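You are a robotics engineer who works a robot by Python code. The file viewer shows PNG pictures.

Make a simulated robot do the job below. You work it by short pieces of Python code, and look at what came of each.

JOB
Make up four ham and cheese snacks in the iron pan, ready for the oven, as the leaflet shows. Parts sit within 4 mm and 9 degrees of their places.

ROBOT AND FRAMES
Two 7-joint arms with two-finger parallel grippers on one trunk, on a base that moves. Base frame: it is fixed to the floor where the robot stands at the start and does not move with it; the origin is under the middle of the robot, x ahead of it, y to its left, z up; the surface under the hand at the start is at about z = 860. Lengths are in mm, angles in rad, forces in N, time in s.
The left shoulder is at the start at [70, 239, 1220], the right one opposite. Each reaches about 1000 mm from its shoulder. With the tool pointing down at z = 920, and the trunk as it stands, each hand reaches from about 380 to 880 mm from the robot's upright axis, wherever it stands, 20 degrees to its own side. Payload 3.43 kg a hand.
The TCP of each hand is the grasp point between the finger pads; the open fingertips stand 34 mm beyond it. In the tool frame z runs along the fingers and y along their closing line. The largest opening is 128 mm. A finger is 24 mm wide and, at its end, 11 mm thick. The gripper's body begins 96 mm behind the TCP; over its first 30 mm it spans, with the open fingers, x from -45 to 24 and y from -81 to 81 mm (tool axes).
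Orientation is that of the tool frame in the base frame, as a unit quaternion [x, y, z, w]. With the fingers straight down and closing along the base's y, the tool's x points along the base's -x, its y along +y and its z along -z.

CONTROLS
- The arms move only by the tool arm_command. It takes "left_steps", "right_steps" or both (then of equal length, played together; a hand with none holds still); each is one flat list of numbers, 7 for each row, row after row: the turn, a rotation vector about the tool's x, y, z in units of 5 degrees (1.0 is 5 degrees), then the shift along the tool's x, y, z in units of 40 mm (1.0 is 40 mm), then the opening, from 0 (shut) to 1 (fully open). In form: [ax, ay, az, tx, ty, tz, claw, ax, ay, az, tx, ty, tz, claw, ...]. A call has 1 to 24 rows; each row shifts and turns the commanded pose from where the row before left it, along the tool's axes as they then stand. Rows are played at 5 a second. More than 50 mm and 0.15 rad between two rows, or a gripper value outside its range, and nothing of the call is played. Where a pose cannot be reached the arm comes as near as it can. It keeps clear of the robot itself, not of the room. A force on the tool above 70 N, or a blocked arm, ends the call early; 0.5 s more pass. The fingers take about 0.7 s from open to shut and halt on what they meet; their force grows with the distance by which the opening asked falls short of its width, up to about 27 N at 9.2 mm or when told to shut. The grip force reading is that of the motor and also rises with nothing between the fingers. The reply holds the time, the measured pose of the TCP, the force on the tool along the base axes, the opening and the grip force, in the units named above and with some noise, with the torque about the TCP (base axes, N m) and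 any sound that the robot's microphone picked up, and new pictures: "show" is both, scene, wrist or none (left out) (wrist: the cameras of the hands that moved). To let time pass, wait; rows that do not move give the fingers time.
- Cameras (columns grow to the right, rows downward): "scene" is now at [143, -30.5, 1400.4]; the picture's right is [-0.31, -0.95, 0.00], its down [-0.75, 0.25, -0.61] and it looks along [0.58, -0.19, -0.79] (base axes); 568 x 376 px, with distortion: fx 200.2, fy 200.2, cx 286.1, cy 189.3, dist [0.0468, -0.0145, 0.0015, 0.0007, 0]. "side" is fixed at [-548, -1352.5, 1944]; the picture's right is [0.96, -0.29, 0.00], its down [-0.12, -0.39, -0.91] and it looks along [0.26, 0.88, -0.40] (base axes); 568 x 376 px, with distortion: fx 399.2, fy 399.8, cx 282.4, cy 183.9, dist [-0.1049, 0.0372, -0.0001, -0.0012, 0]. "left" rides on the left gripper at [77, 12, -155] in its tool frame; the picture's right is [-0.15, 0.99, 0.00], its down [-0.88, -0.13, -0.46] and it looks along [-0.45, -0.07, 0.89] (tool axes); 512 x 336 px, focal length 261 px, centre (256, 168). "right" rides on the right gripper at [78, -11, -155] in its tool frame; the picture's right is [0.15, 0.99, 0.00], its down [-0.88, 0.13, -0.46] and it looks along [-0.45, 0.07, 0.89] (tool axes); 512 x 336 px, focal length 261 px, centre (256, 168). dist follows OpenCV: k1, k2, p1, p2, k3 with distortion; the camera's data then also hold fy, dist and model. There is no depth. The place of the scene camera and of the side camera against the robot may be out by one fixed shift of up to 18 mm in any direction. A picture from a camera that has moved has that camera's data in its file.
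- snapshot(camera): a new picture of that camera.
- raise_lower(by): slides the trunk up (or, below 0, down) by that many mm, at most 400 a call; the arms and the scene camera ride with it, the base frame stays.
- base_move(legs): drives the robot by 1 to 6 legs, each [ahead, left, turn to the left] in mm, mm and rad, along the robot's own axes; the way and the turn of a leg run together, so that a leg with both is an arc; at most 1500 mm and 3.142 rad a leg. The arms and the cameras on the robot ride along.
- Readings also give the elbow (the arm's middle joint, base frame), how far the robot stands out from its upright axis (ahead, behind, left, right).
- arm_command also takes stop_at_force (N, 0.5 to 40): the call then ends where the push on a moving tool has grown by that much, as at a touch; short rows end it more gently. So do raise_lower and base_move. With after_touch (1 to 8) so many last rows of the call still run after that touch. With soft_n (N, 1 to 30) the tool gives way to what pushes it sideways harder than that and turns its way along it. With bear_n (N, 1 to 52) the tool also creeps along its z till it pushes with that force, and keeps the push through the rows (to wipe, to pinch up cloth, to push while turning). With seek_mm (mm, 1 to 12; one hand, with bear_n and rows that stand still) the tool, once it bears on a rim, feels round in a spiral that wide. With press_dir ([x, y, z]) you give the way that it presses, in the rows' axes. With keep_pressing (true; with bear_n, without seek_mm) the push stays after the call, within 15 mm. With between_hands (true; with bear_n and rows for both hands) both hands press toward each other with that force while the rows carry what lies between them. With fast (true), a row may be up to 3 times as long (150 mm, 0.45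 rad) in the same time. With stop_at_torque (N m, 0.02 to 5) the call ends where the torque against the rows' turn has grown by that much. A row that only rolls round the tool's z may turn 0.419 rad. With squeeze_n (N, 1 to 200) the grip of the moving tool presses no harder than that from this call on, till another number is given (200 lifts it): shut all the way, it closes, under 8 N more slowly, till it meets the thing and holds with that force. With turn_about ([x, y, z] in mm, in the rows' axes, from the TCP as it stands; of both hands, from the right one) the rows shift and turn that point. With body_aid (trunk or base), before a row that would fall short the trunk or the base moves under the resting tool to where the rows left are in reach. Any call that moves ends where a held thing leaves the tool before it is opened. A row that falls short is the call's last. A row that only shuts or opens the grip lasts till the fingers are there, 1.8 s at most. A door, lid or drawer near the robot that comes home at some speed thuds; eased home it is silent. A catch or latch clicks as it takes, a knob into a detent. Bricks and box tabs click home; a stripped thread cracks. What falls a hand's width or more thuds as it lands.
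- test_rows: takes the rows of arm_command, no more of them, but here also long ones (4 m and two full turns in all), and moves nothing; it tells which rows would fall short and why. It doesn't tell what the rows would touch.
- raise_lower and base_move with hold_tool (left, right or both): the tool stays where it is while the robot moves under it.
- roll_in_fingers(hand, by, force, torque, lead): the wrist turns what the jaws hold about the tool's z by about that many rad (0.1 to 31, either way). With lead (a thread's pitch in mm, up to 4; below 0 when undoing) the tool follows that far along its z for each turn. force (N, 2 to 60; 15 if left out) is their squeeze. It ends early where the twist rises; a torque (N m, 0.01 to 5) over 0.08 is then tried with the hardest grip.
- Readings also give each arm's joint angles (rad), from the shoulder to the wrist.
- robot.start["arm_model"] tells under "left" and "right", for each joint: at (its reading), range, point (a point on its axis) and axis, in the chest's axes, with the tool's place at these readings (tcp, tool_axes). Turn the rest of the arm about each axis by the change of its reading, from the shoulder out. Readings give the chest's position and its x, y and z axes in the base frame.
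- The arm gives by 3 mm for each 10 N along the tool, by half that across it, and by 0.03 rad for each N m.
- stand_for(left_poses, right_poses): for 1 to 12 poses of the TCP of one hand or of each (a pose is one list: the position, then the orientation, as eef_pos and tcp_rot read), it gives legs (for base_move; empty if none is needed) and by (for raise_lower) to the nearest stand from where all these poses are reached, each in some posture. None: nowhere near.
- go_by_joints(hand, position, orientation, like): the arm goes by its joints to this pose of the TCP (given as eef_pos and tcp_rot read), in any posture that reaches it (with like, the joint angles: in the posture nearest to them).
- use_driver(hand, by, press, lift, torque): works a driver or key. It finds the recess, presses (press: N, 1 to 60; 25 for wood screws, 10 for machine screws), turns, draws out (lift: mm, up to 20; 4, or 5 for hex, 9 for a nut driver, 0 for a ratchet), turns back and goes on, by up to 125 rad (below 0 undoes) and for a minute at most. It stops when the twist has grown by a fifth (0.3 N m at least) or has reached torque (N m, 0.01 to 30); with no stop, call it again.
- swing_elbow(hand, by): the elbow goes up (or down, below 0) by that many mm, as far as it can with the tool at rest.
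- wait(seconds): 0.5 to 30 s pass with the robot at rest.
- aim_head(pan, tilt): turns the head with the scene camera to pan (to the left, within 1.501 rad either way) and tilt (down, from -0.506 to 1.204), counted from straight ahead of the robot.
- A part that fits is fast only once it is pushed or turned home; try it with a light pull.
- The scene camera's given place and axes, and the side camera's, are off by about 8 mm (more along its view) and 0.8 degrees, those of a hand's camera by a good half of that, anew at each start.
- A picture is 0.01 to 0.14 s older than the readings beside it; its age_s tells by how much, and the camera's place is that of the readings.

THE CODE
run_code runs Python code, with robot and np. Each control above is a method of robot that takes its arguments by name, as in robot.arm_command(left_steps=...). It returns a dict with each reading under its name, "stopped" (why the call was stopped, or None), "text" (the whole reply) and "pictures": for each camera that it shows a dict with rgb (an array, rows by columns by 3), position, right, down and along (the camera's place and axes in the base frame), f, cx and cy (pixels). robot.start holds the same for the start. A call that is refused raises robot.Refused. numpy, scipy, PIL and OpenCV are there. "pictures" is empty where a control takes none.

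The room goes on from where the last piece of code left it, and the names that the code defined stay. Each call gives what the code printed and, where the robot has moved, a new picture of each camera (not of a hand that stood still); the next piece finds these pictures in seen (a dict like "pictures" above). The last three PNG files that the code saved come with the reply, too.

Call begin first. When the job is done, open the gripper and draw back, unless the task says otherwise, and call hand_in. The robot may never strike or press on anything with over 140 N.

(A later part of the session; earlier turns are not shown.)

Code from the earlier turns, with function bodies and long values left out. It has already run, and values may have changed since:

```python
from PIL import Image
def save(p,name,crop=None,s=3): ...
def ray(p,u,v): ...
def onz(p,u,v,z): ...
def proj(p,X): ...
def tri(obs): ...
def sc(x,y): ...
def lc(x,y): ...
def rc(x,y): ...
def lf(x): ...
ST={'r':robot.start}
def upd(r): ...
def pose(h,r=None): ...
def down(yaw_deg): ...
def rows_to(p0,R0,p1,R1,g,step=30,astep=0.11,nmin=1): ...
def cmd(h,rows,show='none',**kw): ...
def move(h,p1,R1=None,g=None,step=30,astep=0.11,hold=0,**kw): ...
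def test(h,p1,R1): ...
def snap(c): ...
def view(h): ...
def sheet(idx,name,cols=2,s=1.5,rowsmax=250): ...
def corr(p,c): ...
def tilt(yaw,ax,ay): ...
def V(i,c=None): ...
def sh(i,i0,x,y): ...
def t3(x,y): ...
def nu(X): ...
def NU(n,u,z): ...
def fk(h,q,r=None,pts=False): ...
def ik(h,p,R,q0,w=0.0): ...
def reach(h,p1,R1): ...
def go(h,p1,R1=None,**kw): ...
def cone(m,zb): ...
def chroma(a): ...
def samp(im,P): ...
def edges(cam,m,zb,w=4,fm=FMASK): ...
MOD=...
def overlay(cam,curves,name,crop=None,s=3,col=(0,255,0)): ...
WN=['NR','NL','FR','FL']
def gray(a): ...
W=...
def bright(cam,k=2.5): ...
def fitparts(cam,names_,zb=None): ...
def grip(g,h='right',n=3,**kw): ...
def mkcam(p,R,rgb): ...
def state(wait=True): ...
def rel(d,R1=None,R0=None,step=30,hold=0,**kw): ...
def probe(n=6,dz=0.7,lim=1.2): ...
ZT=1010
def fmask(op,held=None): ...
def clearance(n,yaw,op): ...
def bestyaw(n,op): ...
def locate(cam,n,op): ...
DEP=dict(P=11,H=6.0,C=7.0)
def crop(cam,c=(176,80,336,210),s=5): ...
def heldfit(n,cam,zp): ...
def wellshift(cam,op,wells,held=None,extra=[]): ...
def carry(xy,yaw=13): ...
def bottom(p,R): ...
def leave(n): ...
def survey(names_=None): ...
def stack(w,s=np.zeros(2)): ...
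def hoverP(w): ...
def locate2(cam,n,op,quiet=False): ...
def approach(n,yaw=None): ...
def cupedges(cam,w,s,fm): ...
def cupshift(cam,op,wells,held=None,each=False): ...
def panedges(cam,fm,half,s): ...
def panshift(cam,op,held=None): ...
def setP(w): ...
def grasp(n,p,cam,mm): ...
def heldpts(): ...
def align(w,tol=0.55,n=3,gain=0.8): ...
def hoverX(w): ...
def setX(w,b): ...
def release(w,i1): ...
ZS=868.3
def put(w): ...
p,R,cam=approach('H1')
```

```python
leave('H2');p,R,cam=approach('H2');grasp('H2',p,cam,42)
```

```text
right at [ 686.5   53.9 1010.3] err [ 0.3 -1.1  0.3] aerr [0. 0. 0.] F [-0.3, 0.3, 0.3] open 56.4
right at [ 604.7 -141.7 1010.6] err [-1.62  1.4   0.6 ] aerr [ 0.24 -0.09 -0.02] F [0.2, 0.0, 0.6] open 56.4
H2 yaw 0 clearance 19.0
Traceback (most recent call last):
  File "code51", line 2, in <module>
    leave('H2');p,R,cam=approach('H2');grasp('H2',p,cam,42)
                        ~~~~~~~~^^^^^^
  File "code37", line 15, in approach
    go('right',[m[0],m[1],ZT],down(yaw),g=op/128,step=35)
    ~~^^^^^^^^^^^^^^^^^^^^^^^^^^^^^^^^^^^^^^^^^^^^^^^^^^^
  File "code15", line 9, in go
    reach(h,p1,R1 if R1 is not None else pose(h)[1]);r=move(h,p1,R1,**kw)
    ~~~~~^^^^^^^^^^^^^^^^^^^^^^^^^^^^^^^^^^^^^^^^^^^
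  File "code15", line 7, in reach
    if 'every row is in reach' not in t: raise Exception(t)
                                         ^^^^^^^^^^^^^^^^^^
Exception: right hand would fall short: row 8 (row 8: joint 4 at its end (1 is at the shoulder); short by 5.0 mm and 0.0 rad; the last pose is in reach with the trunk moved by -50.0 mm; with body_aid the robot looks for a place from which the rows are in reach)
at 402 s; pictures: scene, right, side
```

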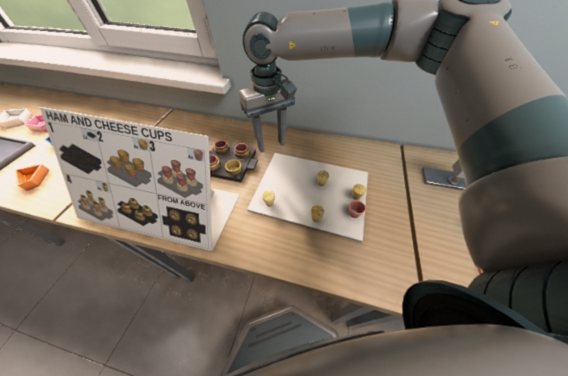

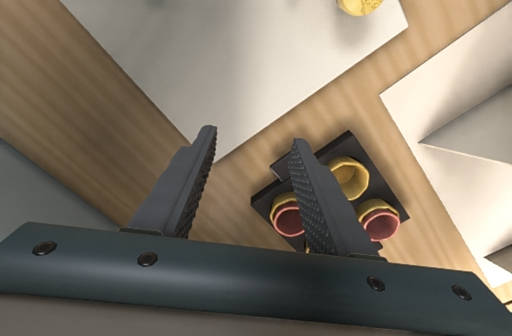

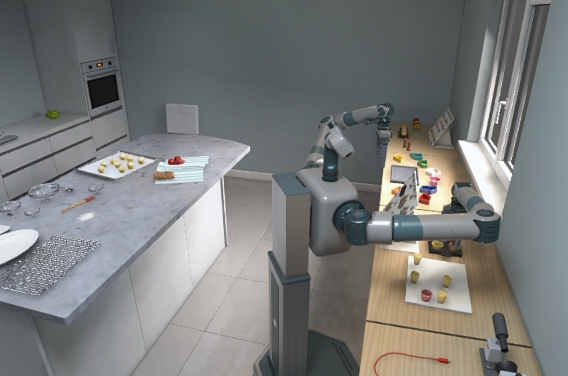

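```python
q0=np.array(ST['r']['right_joint angles']);print(ST['r']['chest position'])
for dz in (0,100,140,180):
    out=[]
    for nm,p_,y in [('H2hi',np.r_[MOD['H2'][:2],ZT],0),('H2',np.r_[MOD['H2'][:2],934],0),('C2hi',np.r_[MOD['C2'][:2],ZT],0),('NR',np.r_[W['NR'],933],13),('FL',np.r_[W['FL'],938],13)]:
        q,e=ik('right',p_-[0,0,dz],down(y),q0,0.01);out.append(f"{nm} q4={q[3]:.2f} e={e:.3f}")
    print(dz,out)
```

```text
[4.9, 1.2, 1214.7]
0 ['H2hi q4=2.51 e=0.034', 'H2 q4=2.51 e=0.020', 'C2hi q4=2.51 e=0.000', 'NR q4=1.46 e=0.000', 'FL q4=0.81 e=0.000']
100 ['H2hi q4=2.51 e=0.000', 'H2 q4=2.43 e=0.000', 'C2hi q4=2.49 e=0.000', 'NR q4=1.39 e=0.000', 'FL q4=0.70 e=0.000']
140 ['H2hi q4=2.47 e=0.000', 'H2 q4=2.37 e=0.000', 'C2hi q4=2.45 e=0.000', 'NR q4=1.34 e=0.000', 'FL q4=0.60 e=0.000']
180 ['H2hi q4=2.43 e=0.000', 'H2 q4=2.31 e=0.000', 'C2hi q4=2.41 e=0.000', 'NR q4=1.27 e=0.000', 'FL q4=0.44 e=0.000']
at 402 s; pictures: none, as the robot has not moved
```

```python
go('right',[560,-220,1010],down(5))
r=upd(robot.raise_lower(by=140));print(r['stopped'],r['right_eef_pos'],r['left_eef_pos'],r['chest position'])
go('right',[480,-280,1030],down(0))
p,R,cam=approach('H2');grasp('H2',p,cam,42);print(ST['r']['right_joint angles'])
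```

```text
right at [ 560.  -220.2 1009.9] err [ 0.  -0.2 -0.1] aerr [-0.    0.11  0.04] F [-0.3, 0.2, 0.2] open 56.4
None [560.4, -220.0, 1148.2] [481.9, 330.8, 1389.9] [5.9, 0.1, 1358.5]
right at [ 481.5 -278.8 1030.5] err [1.5 1.2 0.5] aerr [-0.11  0.23 -0.  ] F [0.5, -0.2, -0.1] open 56.4
H2 yaw 0 clearance 19.0
right at [ 361.5 -324.6 1010.8] err [-1.95 -2.37  0.8 ] aerr [ 0.23 -0.23  0.  ] F [-0.3, 0.0, -1.0] open 56.4
H2 vs model [-0.95 -0.02] edges 45 rms 0.37
H2 vs model [-0.8   0.77] edges 40 rms 0.64
 off [-0.89  0.42]
H2 vs model [-0.8  -0.26] edges 42 rms 0.67
 off [ 0.2  -0.04]
H2 vs model [0.2 0.9] edges 29 rms 0.44
down: off [ 0.17 -0.4 ] depth 6.2 tilt [0.02 0.15] [0.04, 0.01, -0.2]
opening 49.1 gf 0.1 F [0.1, -0.1, 0.2]
opening 45.9 gf 1.5 F [-1.1, -0.1, 0.3]
opening 44.4 gf 6.8 F [-0.4, 1.2, 1.2]
closed 44.4 7.0 [0.54, 0.49, 1.37]
lifted 9.7 44.4 6.9 [0.11, -0.14, -0.02]
held H2 at [-0.21 -0.07 28.62] bottom 64.3 edges 27 rms 0.35
slip px [0. 0.]
[1.384, 1.161, -1.991, 2.398, -2.077, 1.239, -1.801]
at 420 s; pictures: scene, right, left, side, b.png, a.png
```

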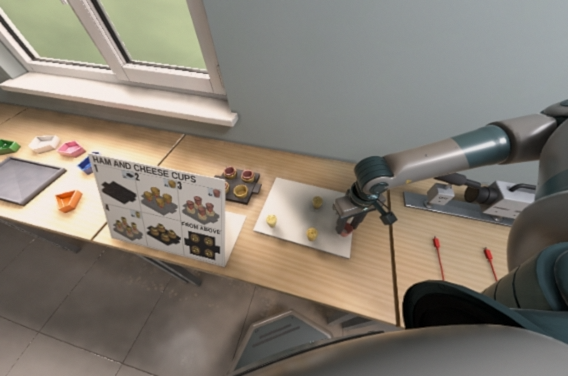

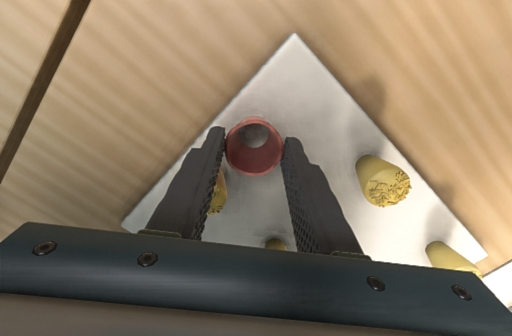

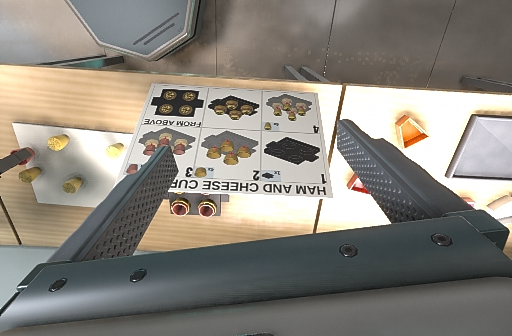

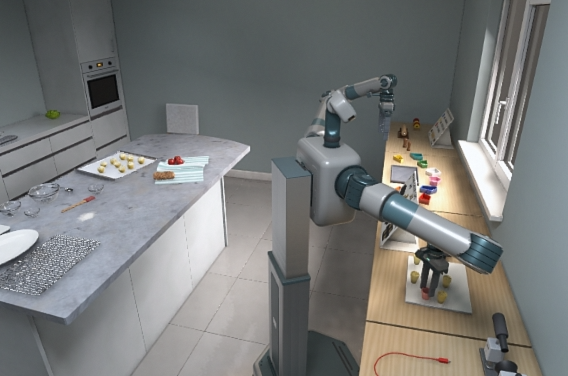

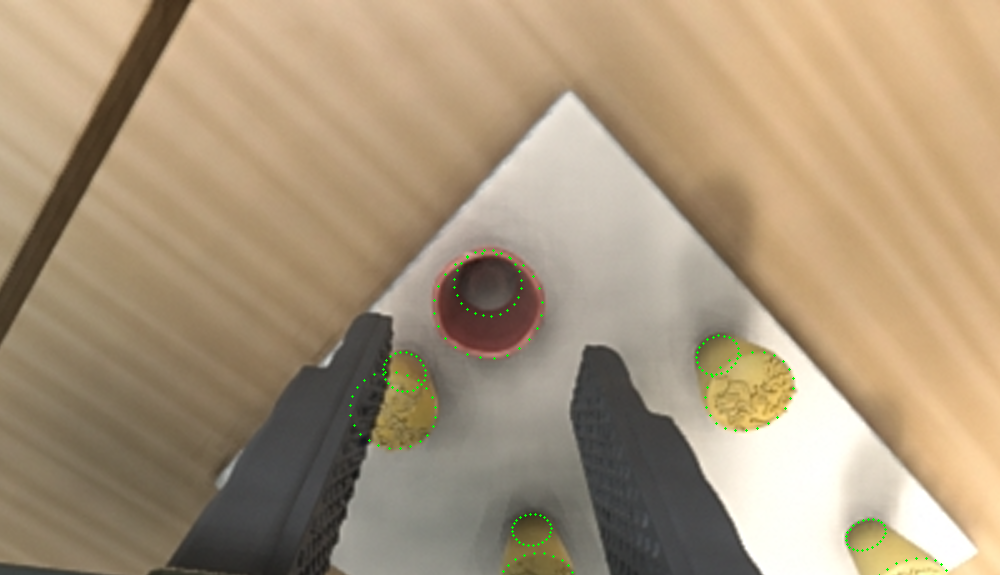

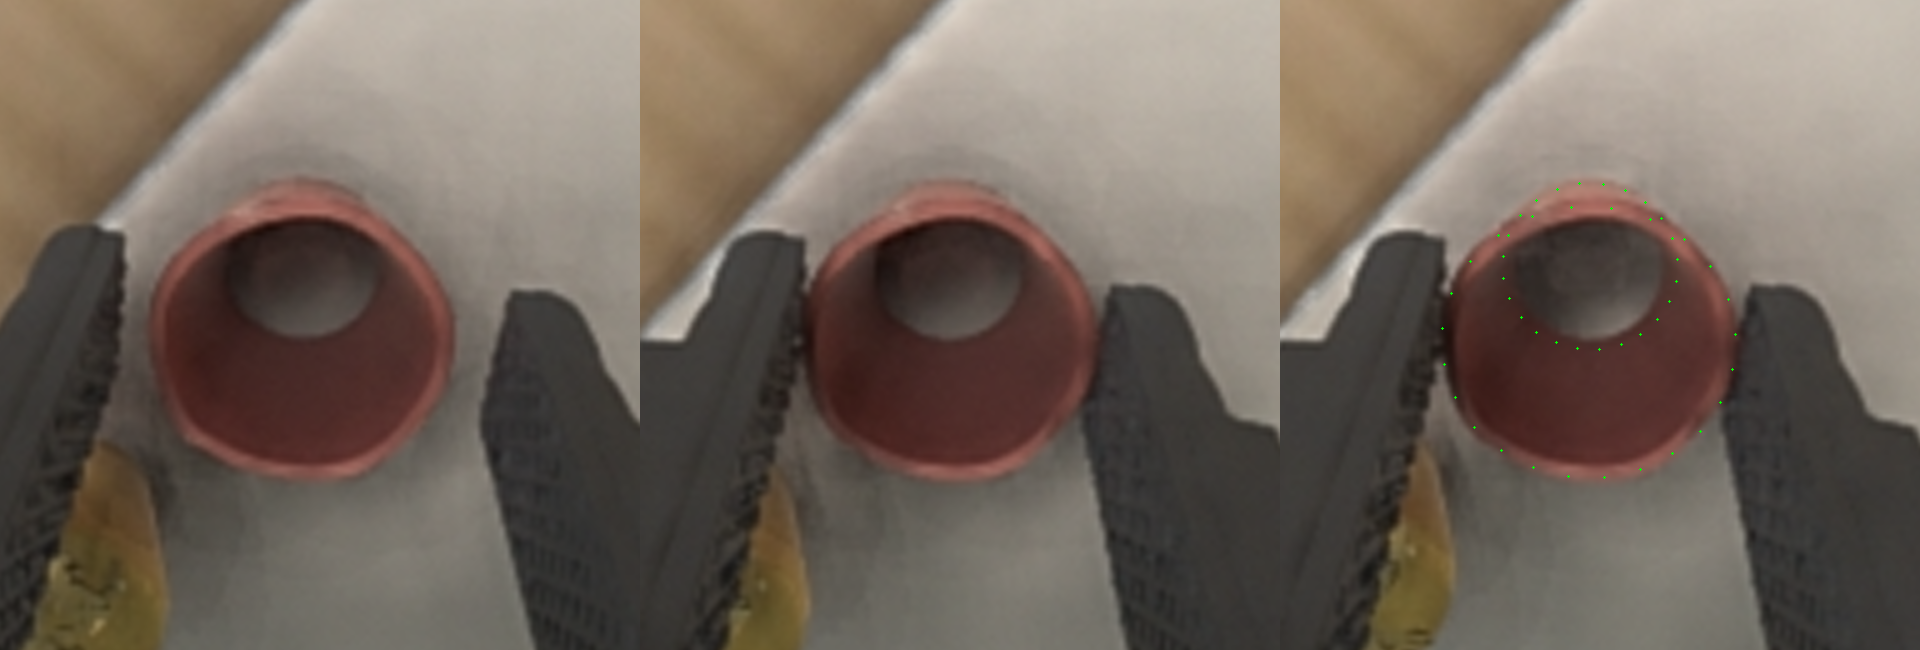

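```python
print(ST['r']['right_elbow'])
put('NR')
print(ST['r']['right_elbow'])
p,R=pose('right');go('right',[p[0],p[1],990],R)
go('right',NU(610,372,985),down(13),g=1.0,hold=4)
p,R,cam=state();s=panshift(cam,128)
overlay(cam,[cone(np.r_[W[w]+s,ZS+34.2,22.2,12.8],ZS)[::3] for w in WN],'c.png',(120,0,400,220),5);
```

```text
[261.5, -621.9, 1306.0]
right at [ 363.4 -322.  1011.5] err [-0.3 -0.5  1.5] aerr [0. 0. 0.] F [-0.2, -0.3, -0.3] open 44.4
right at [ 580.5 -184.1 1009.7] err [ 0.68  1.4  -0.3 ] aerr [ 0.05 -0.46 -0.26] F [0.3, 0.2, -0.3] open 44.4
right at [ 644.3  -12.7 1011. ] err [0.13 0.42 1.  ] aerr [0.09 0.24 0.21] F [0.3, -0.3, 1.0] open 44.4
 pan shift [-0.32  0.39] [ 6 35  0 18] 0.26
 pan shift [-0.29 -0.01] [ 5 28  0 13] 0.26
off [-0.1   0.46] bottom 902.7 F [0.25, 0.07, -0.36] tilt [ 0.02 -0.23]
 pan shift [-0.04 -0.33] [ 3 23  0 11] 0.23
off [-0.5   0.48] bottom 872.9 F [-0.26, 0.24, -0.23] tilt [0.13 0.16]
STOPPED: stopped in row 9 (right hand): the force on the tool changed by as much as was asked; the commanded pose now lies on the row's line, as far along as the tool got
 pan shift [-0.03  0.12] [ 2 22  0 11] 0.24
off [-0.3   0.43] bottom 869.6 F [0.35, -0.18, 0.87] tilt [0.19 0.14]
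tips at 897.7198252641303
opening 56.6 gf 0.0 F [0.1, 0.7, -0.4]
 pan shift [-0.4   0.29] [ 7 24  0 10] 0.23
[490.4, -303.9, 1298.9]
right at [646.4 -13.8 991.1] err [ 0.8 -0.8  1.1] aerr [-0.11 -0.01 -0.  ] F [-0.5, -0.5, 0.1] open 56.6
right at [712.   -8.4 983.5] err [-2.44 -0.56 -1.5 ] aerr [-0.01  0.11 -0.37] F [0.6, -0.3, 0.0] open 127.5
 pan shift [-0.71 -0.1 ] [24 43  5 13] 0.22
at 443 s; pictures: scene, right, side, a.png, b.png, c.png
```

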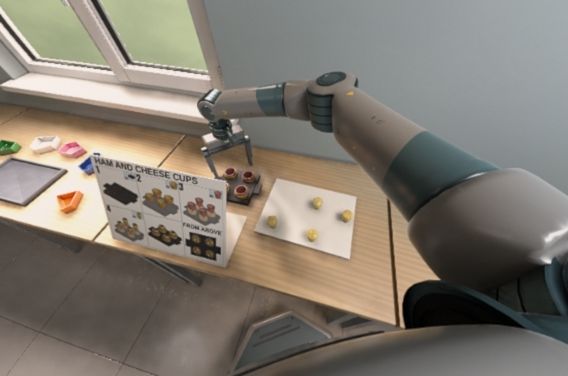

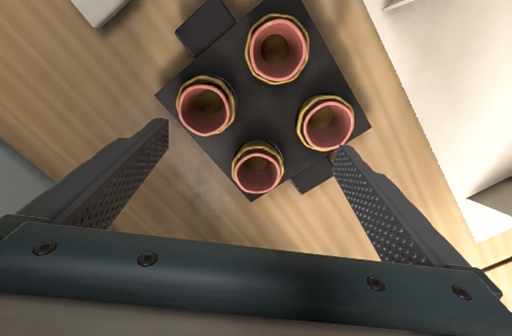

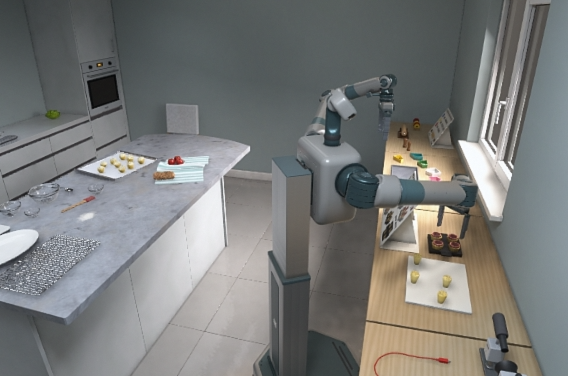

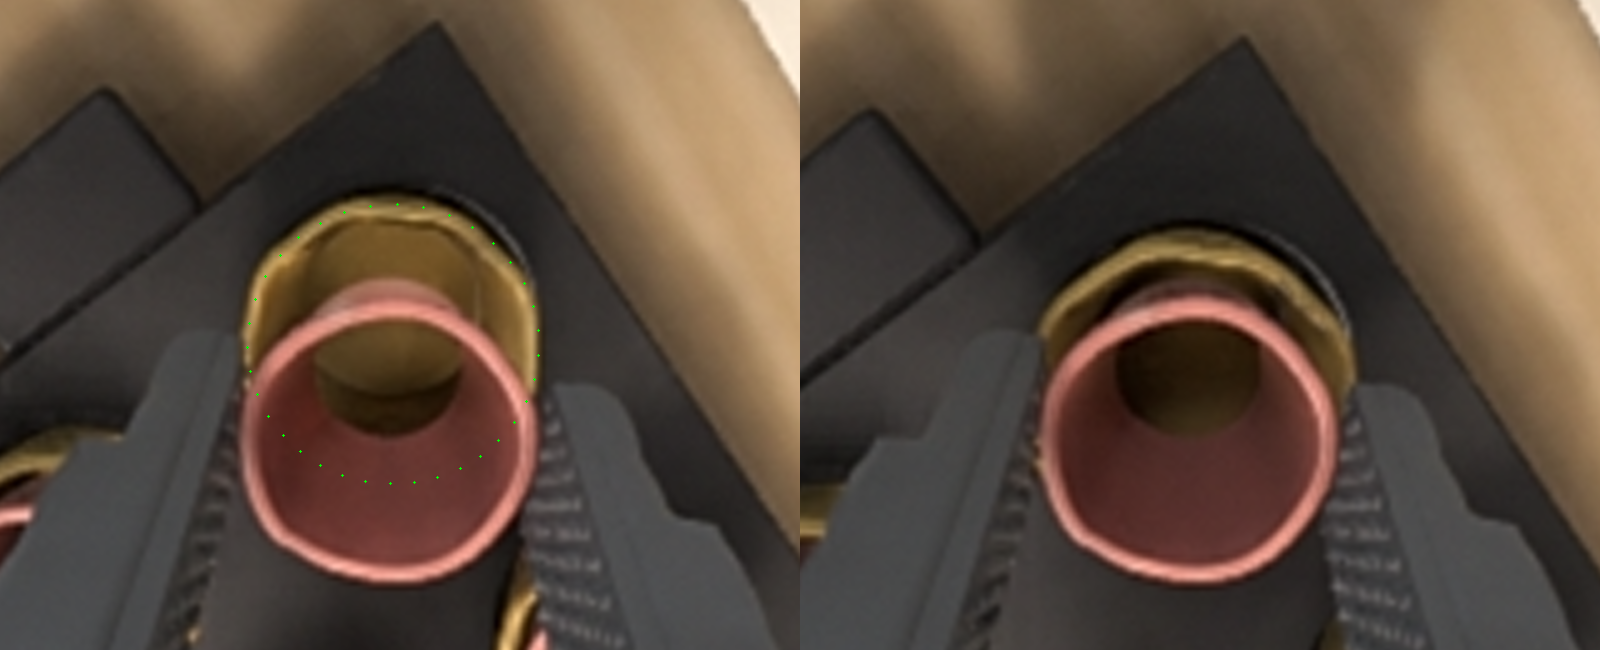

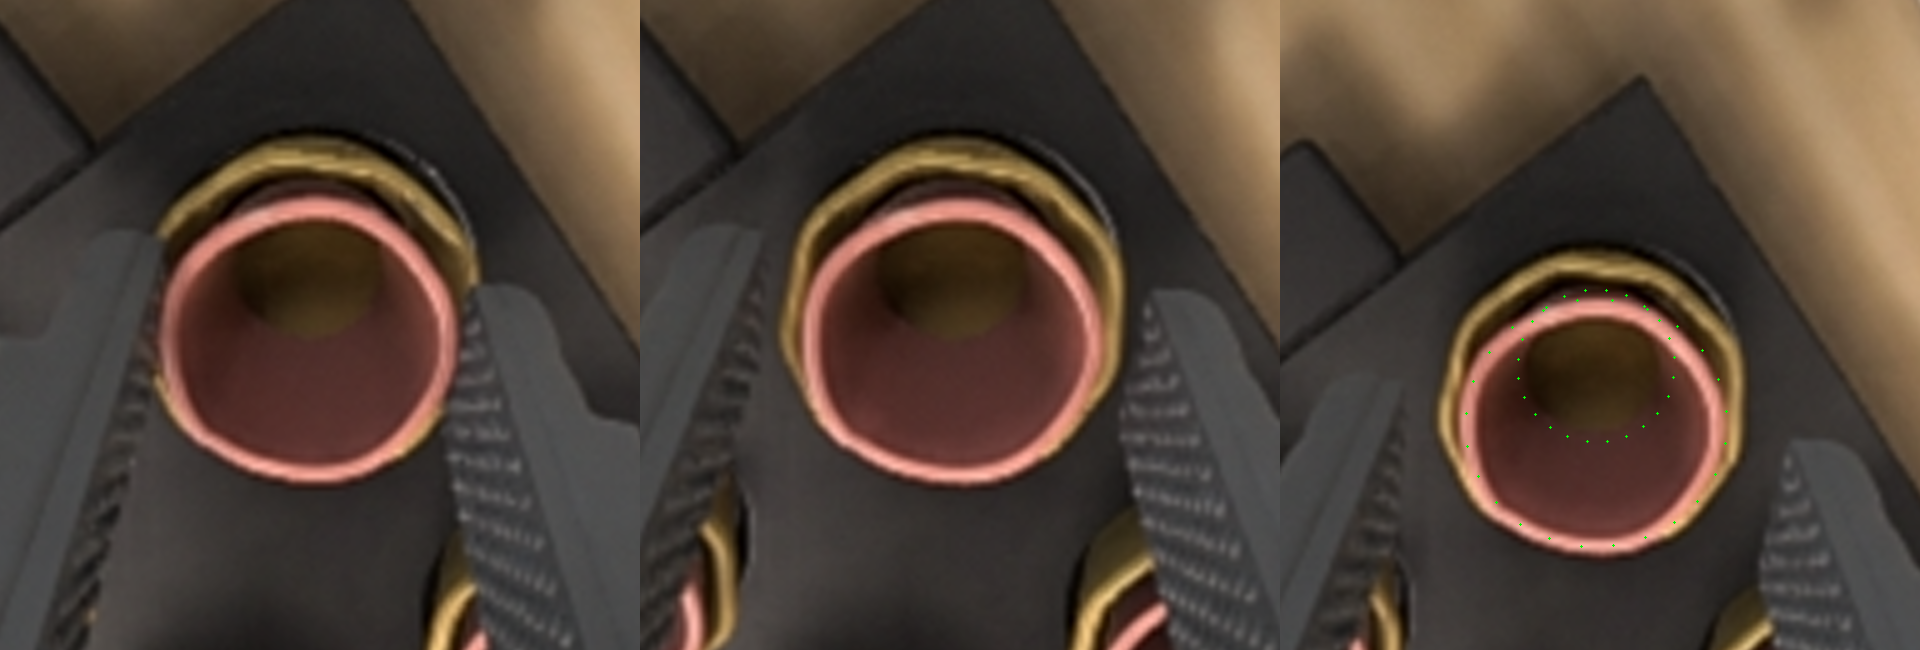

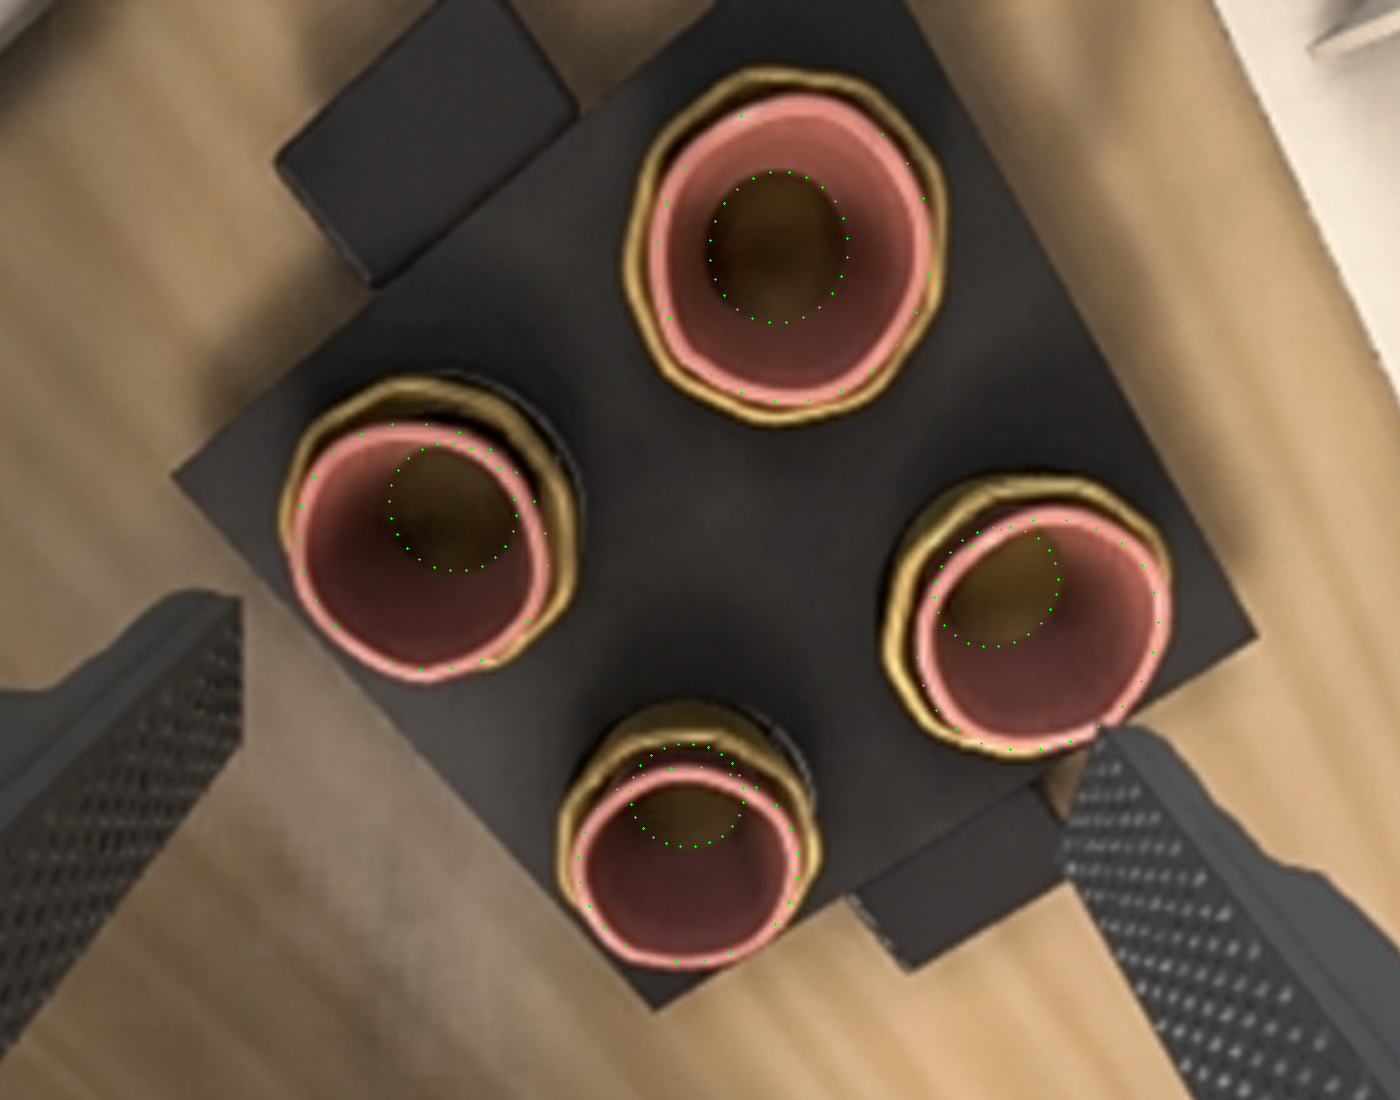

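```python
DEP['C']=5.5;ZS=868.6
leave('C4');p,R,cam=approach('C4');grasp('C4',p,cam,34)
```

```text
right at [ 713.7   -8.  1009.7] err [ 1.7  0.4 -0.3] aerr [ 0.01 -0.11 -0.  ] F [0.1, 0.3, -0.7] open 127.5
C4 yaw 5 clearance 64.8
right at [ 494.5 -278.5 1012.2] err [-1.56 -0.6   2.2 ] aerr [0.11 0.   0.04] F [0.2, 1.0, 1.0] open 47.9
C4 vs model [-0.23  0.69] edges 48 rms 0.26
C4 vs model [-0.2  0.7] edges 48 rms 0.29
 off [-0.74  0.8 ]
C4 vs model [-0.58  0.05] edges 47 rms 0.25
 off [0.01 0.02]
C4 vs model [-0.22  0.32] edges 37 rms 0.2
down: off [-0.8   0.25] depth 6.6 tilt [-0.19 -0.4 ] [0.21, 0.06, -0.12]
opening 40.7 gf 0.1 F [-0.4, 0.1, 0.1]
opening 37.9 gf 0.1 F [-0.9, -0.1, -0.5]
opening 35.2 gf 4.4 F [0.8, -1.1, 2.2]
closed 35.2 4.1 [0.22, -0.98, 2.14]
lifted 9.9 35.2 4.1 [0.04, -0.48, -0.62]
held C4 at [ 0.49  0.08 29.43] bottom 72.5 edges 26 rms 0.14
slip px [-0.01 -0.  ]
at 457 s; pictures: scene, right, side, b.png, a.png
```

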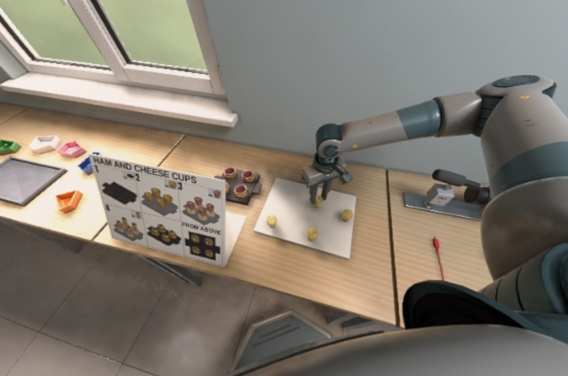

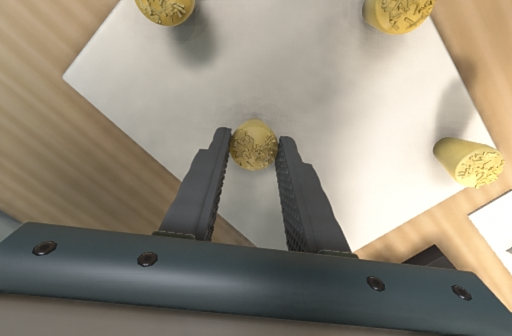

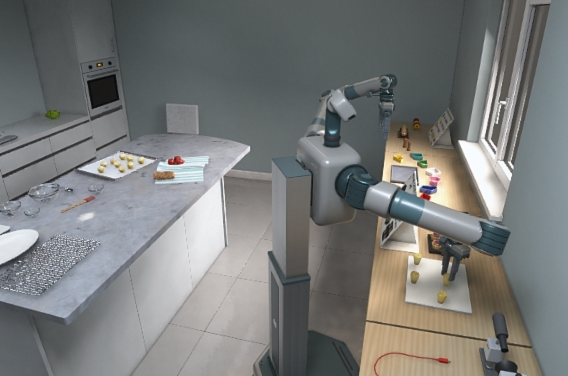

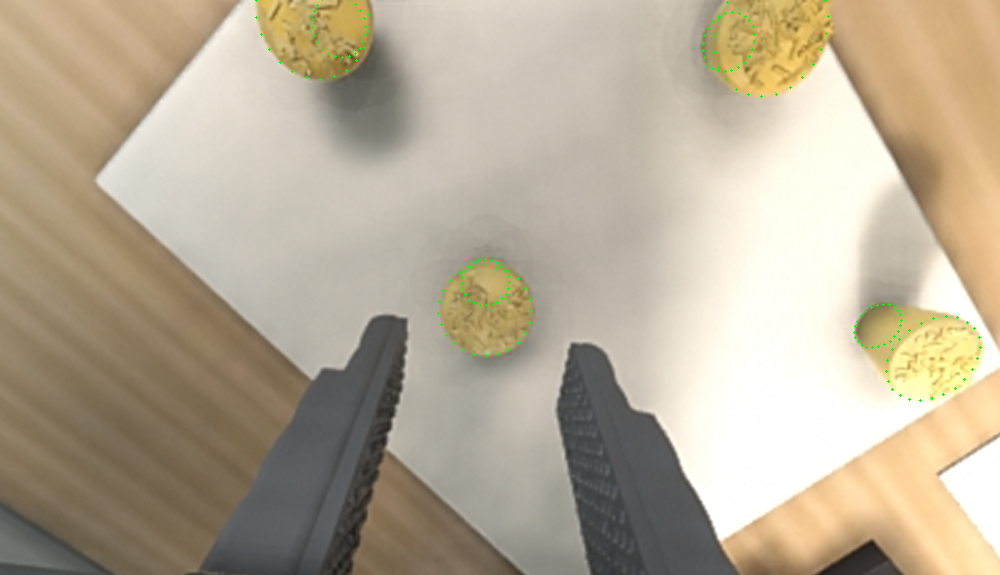

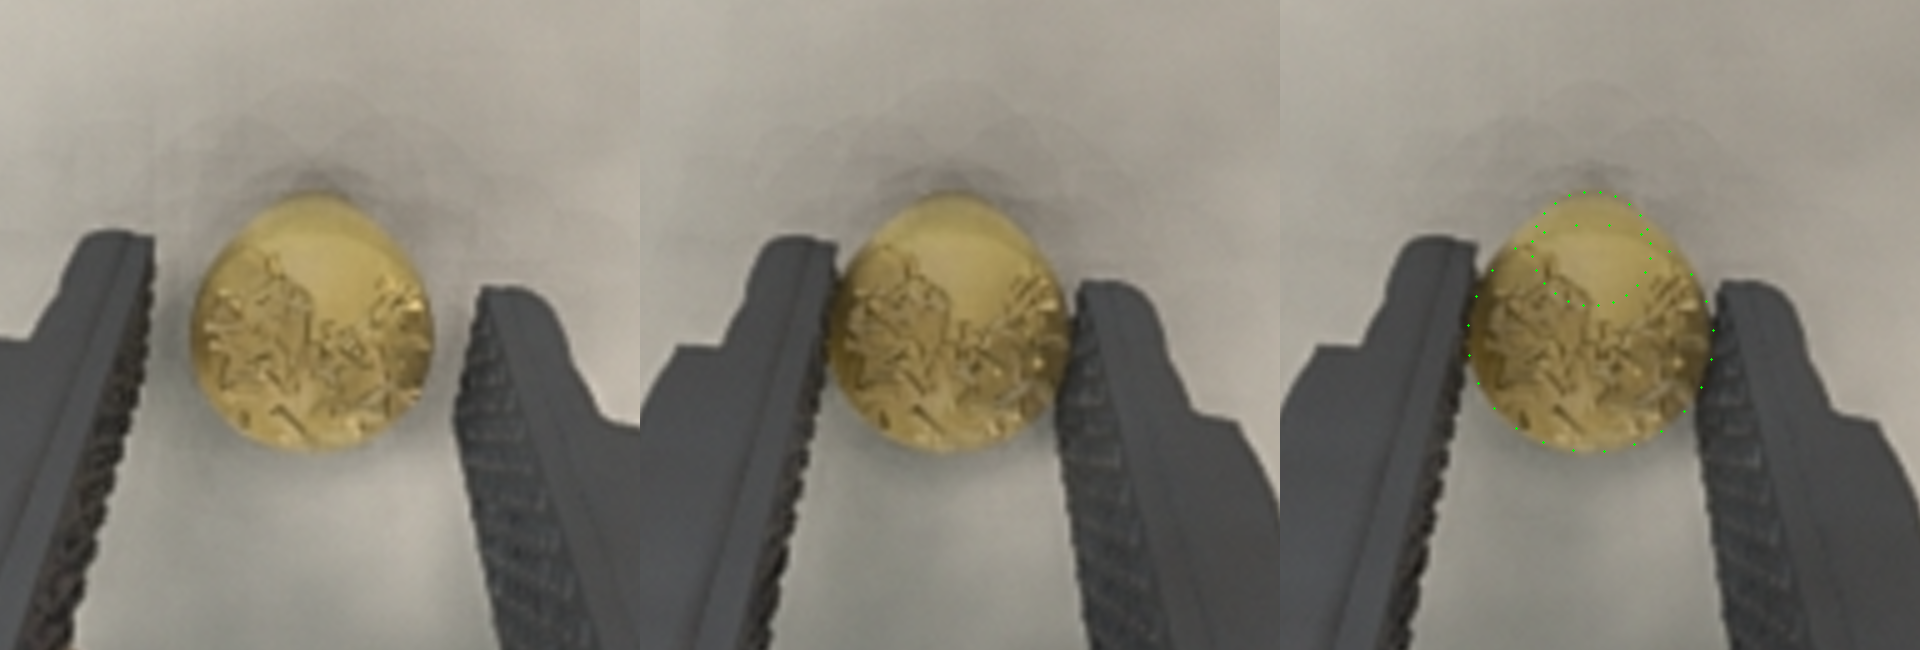

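```python
b=hoverX('FL');i1,b=setX('FL',b);Image.fromarray(i1).save('b.png');print(ST['r']['right_joint angles'],ST['r']['right_elbow'])
```

```text
right at [ 497.5 -276.3 1012. ] err [0.6 0.  2. ] aerr [-0.   -0.   -0.11] F [0.0, -0.2, -0.3] open 35.2
right at [ 754.7   11.7 1011.2] err [ 0.01 -0.35  1.2 ] aerr [-0.07 -0.35  0.1 ] F [0.2, -0.2, 0.6] open 35.2
 pan shift [-0.08 -0.11] [25 24  6 13] 0.2
 pan shift [-0.64  0.2 ] [22 24  5 13] 0.17
off [-0.01  2.14] bottom 911.3 F [-0.1, 0.16, -0.47] tilt [-0.   -0.21]
 pan shift [-0.61 -0.63] [24 22  4 12] 0.16
off [ 0.13 -0.16] bottom 910.7 F [-0.12, -0.18, -0.39] tilt [0.1  0.14]
 pan shift [0.16 0.45] [22 17  8 11] 0.16
off [ 0.42 -0.  ] bottom 873.6 F [-0.01, -0.03, -0.3] tilt [-0.08  0.08]
STOPPED: stopped in row 8 (right hand): the force on the tool changed by as much as was asked; the commanded pose now lies on the row's line, as far along as the tool got
 pan shift [-0.25 -0.11] [21 17  7 11] 0.14
off [0.58 0.07] bottom 870.1 F [-0.17, -0.06, -0.58] tilt [-0.08  0.08]
tips at 906.3883049441099
[1.353, -0.065, -1.717, 0.634, -1.595, 1.314, -2.646] [484.9, -177.8, 1269.1]
at 473 s; pictures: scene, right, side, a.png, b.png
```

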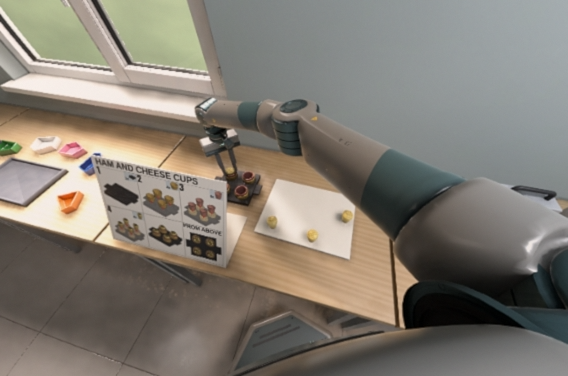

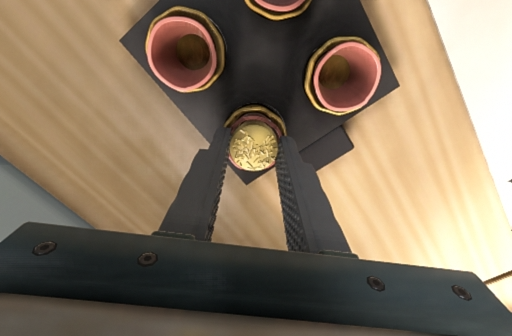

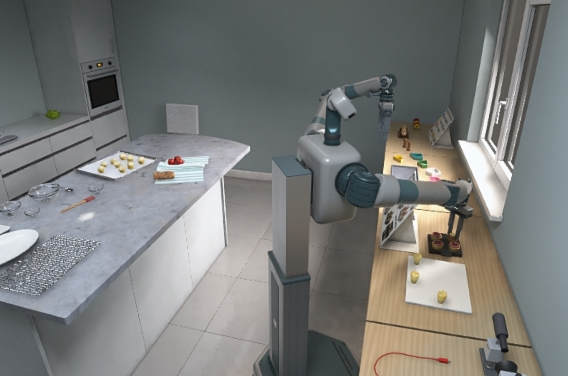

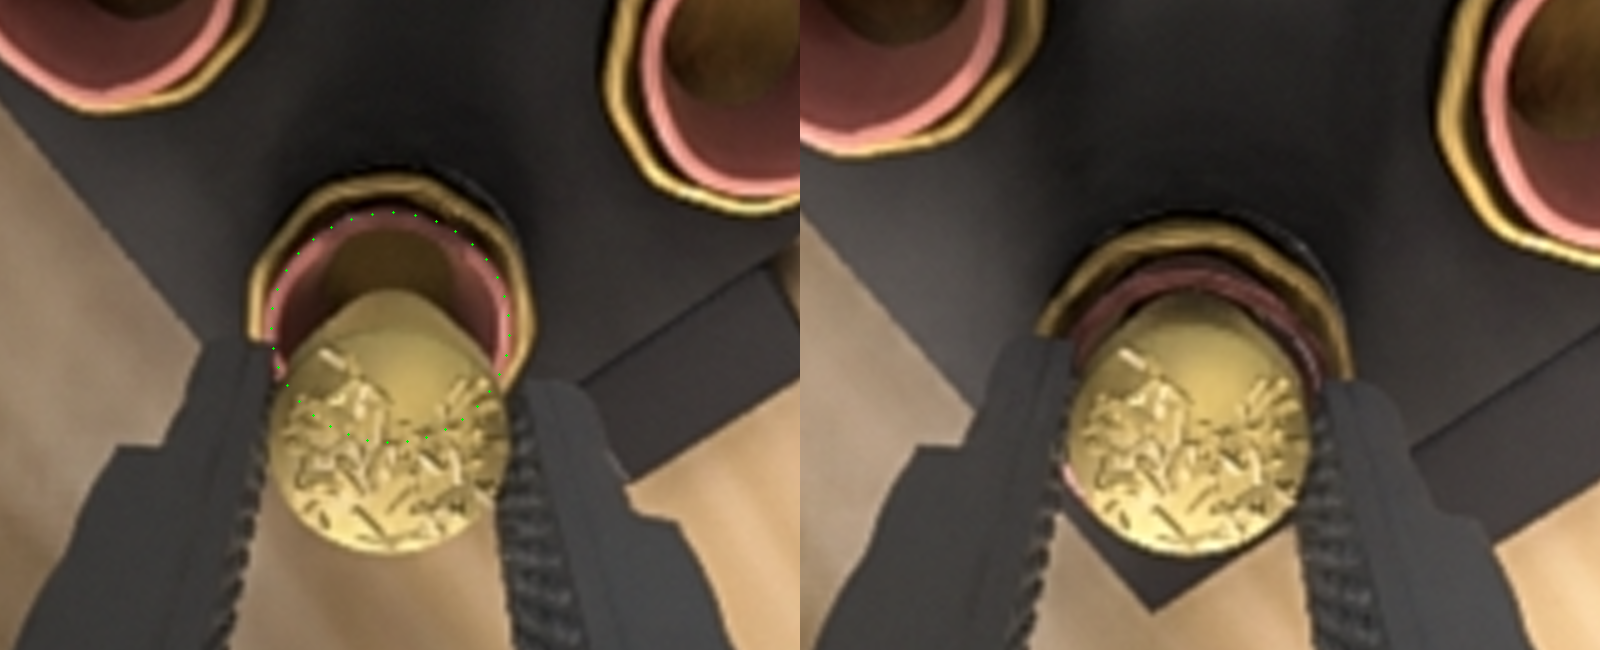

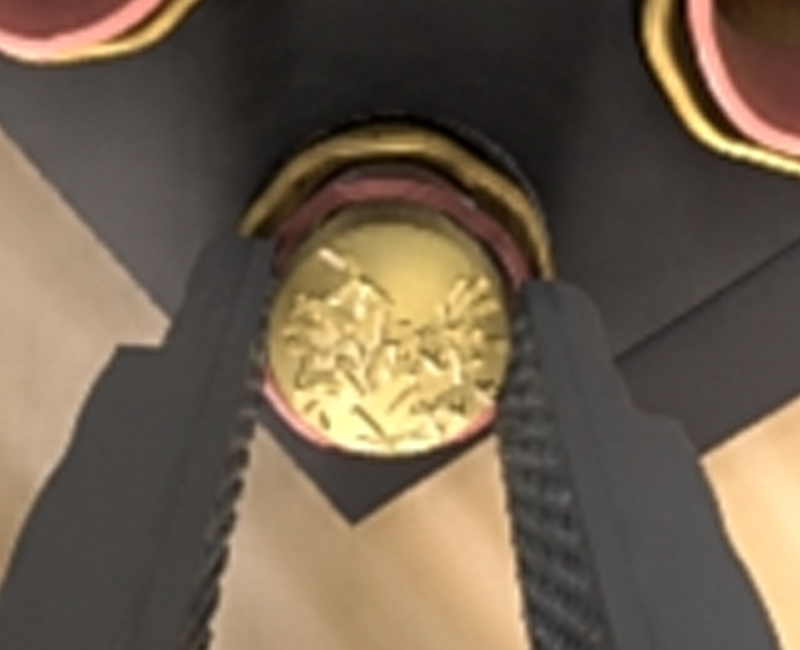

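```python
def settle(n=3):
    for k in range(n):
        if ST['r']['right_mean force'][2]>0.4: break
        rel([0,0,-0.5]);p,R,cam=state();print(' bottom',bottom(p,R)[2].round(1),ST['r']['right_mean force'])
settle();p,R,cam=state();release('FL',crop(cam))
```

```text
bottom 870.1 [-0.23, 0.28, 0.33]
 bottom 870.1 [0.18, 0.14, 0.68]
opening 48.3 gf 0.1 F [-0.1, -1.0, 0.5]
 pan shift [-0.32  0.13] [20 23  6 12] 0.16
at 479 s; pictures: scene, right, side, b.png
```

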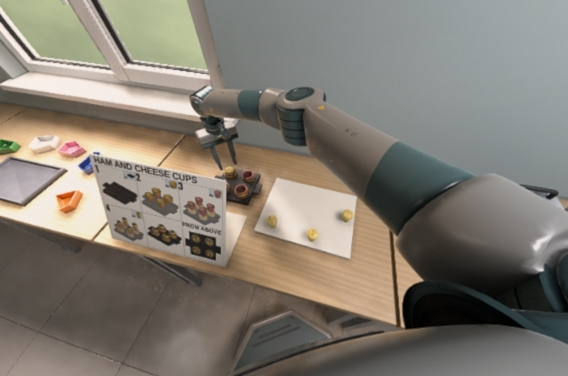

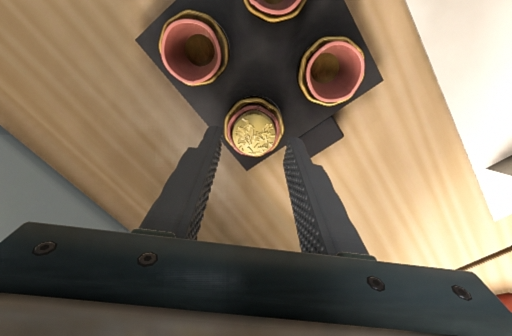

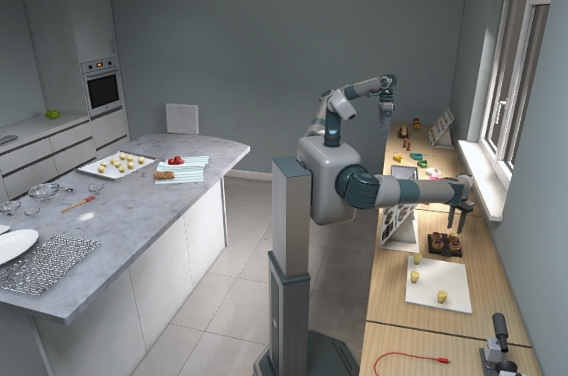

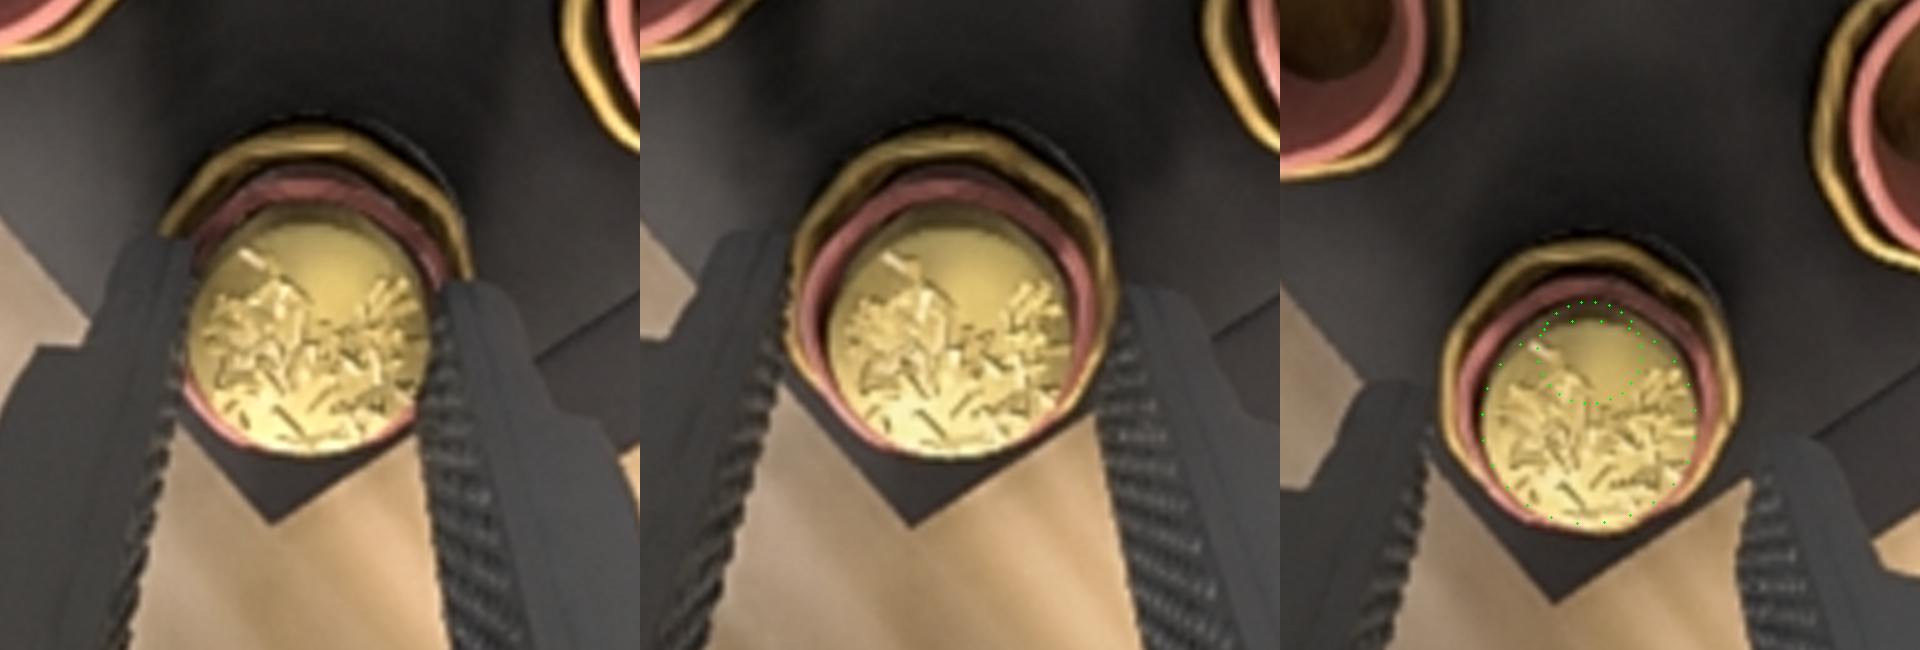

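```python
ZS=869.0
leave('C3');p,R,cam=approach('C3');grasp('C3',p,cam,34)
```

```text
right at [ 755.8   12.2 1007.8] err [ 0.  -1.1 -2.2] aerr [ 0.01 -0.11 -0.  ] F [-0.2, -0.9, -0.9] open 48.3
right at [ 604.4 -142.8 1011.7] err [-1.92  0.3   1.7 ] aerr [-0.12  0.1  -0.02] F [0.1, -0.3, 0.6] open 48.3
C3 yaw 5 clearance 89.7
right at [ 413.7 -356.8 1009.9] err [ 1.19 -0.85 -0.1 ] aerr [-0.11 -0.   -0.07] F [-0.1, -0.4, 1.1] open 48.3
C3 vs model [ 0.05 -0.08] edges 48 rms 0.31
C3 vs model [ 0.63 -0.08] edges 43 rms 0.31
 off [ 0.78 -0.98]
C3 vs model [-0.  0.] edges 47 rms 0.33
 off [0.14 0.16]
C3 vs model [0.22 0.22] edges 37 rms 0.35
down: off [-0.6   0.04] depth 6.4 tilt [ 0.11 -0.09] [0.37, -0.2, -0.3]
opening 41.4 gf 0.0 F [0.7, -0.1, -0.1]
opening 37.1 gf 0.1 F [0.3, -0.4, 0.0]
opening 36.0 gf 3.6 F [0.0, 0.1, 0.5]
closed 36.0 3.2 [0.18, -0.35, -0.37]
lifted 9.3 36.0 3.7 [0.03, 0.33, -0.61]
held C3 at [ 0.6   0.06 30.03] bottom 72.6 edges 27 rms 0.33
slip px [-0.  0.]
at 495 s; pictures: scene, right, side, b.png, a.png
```

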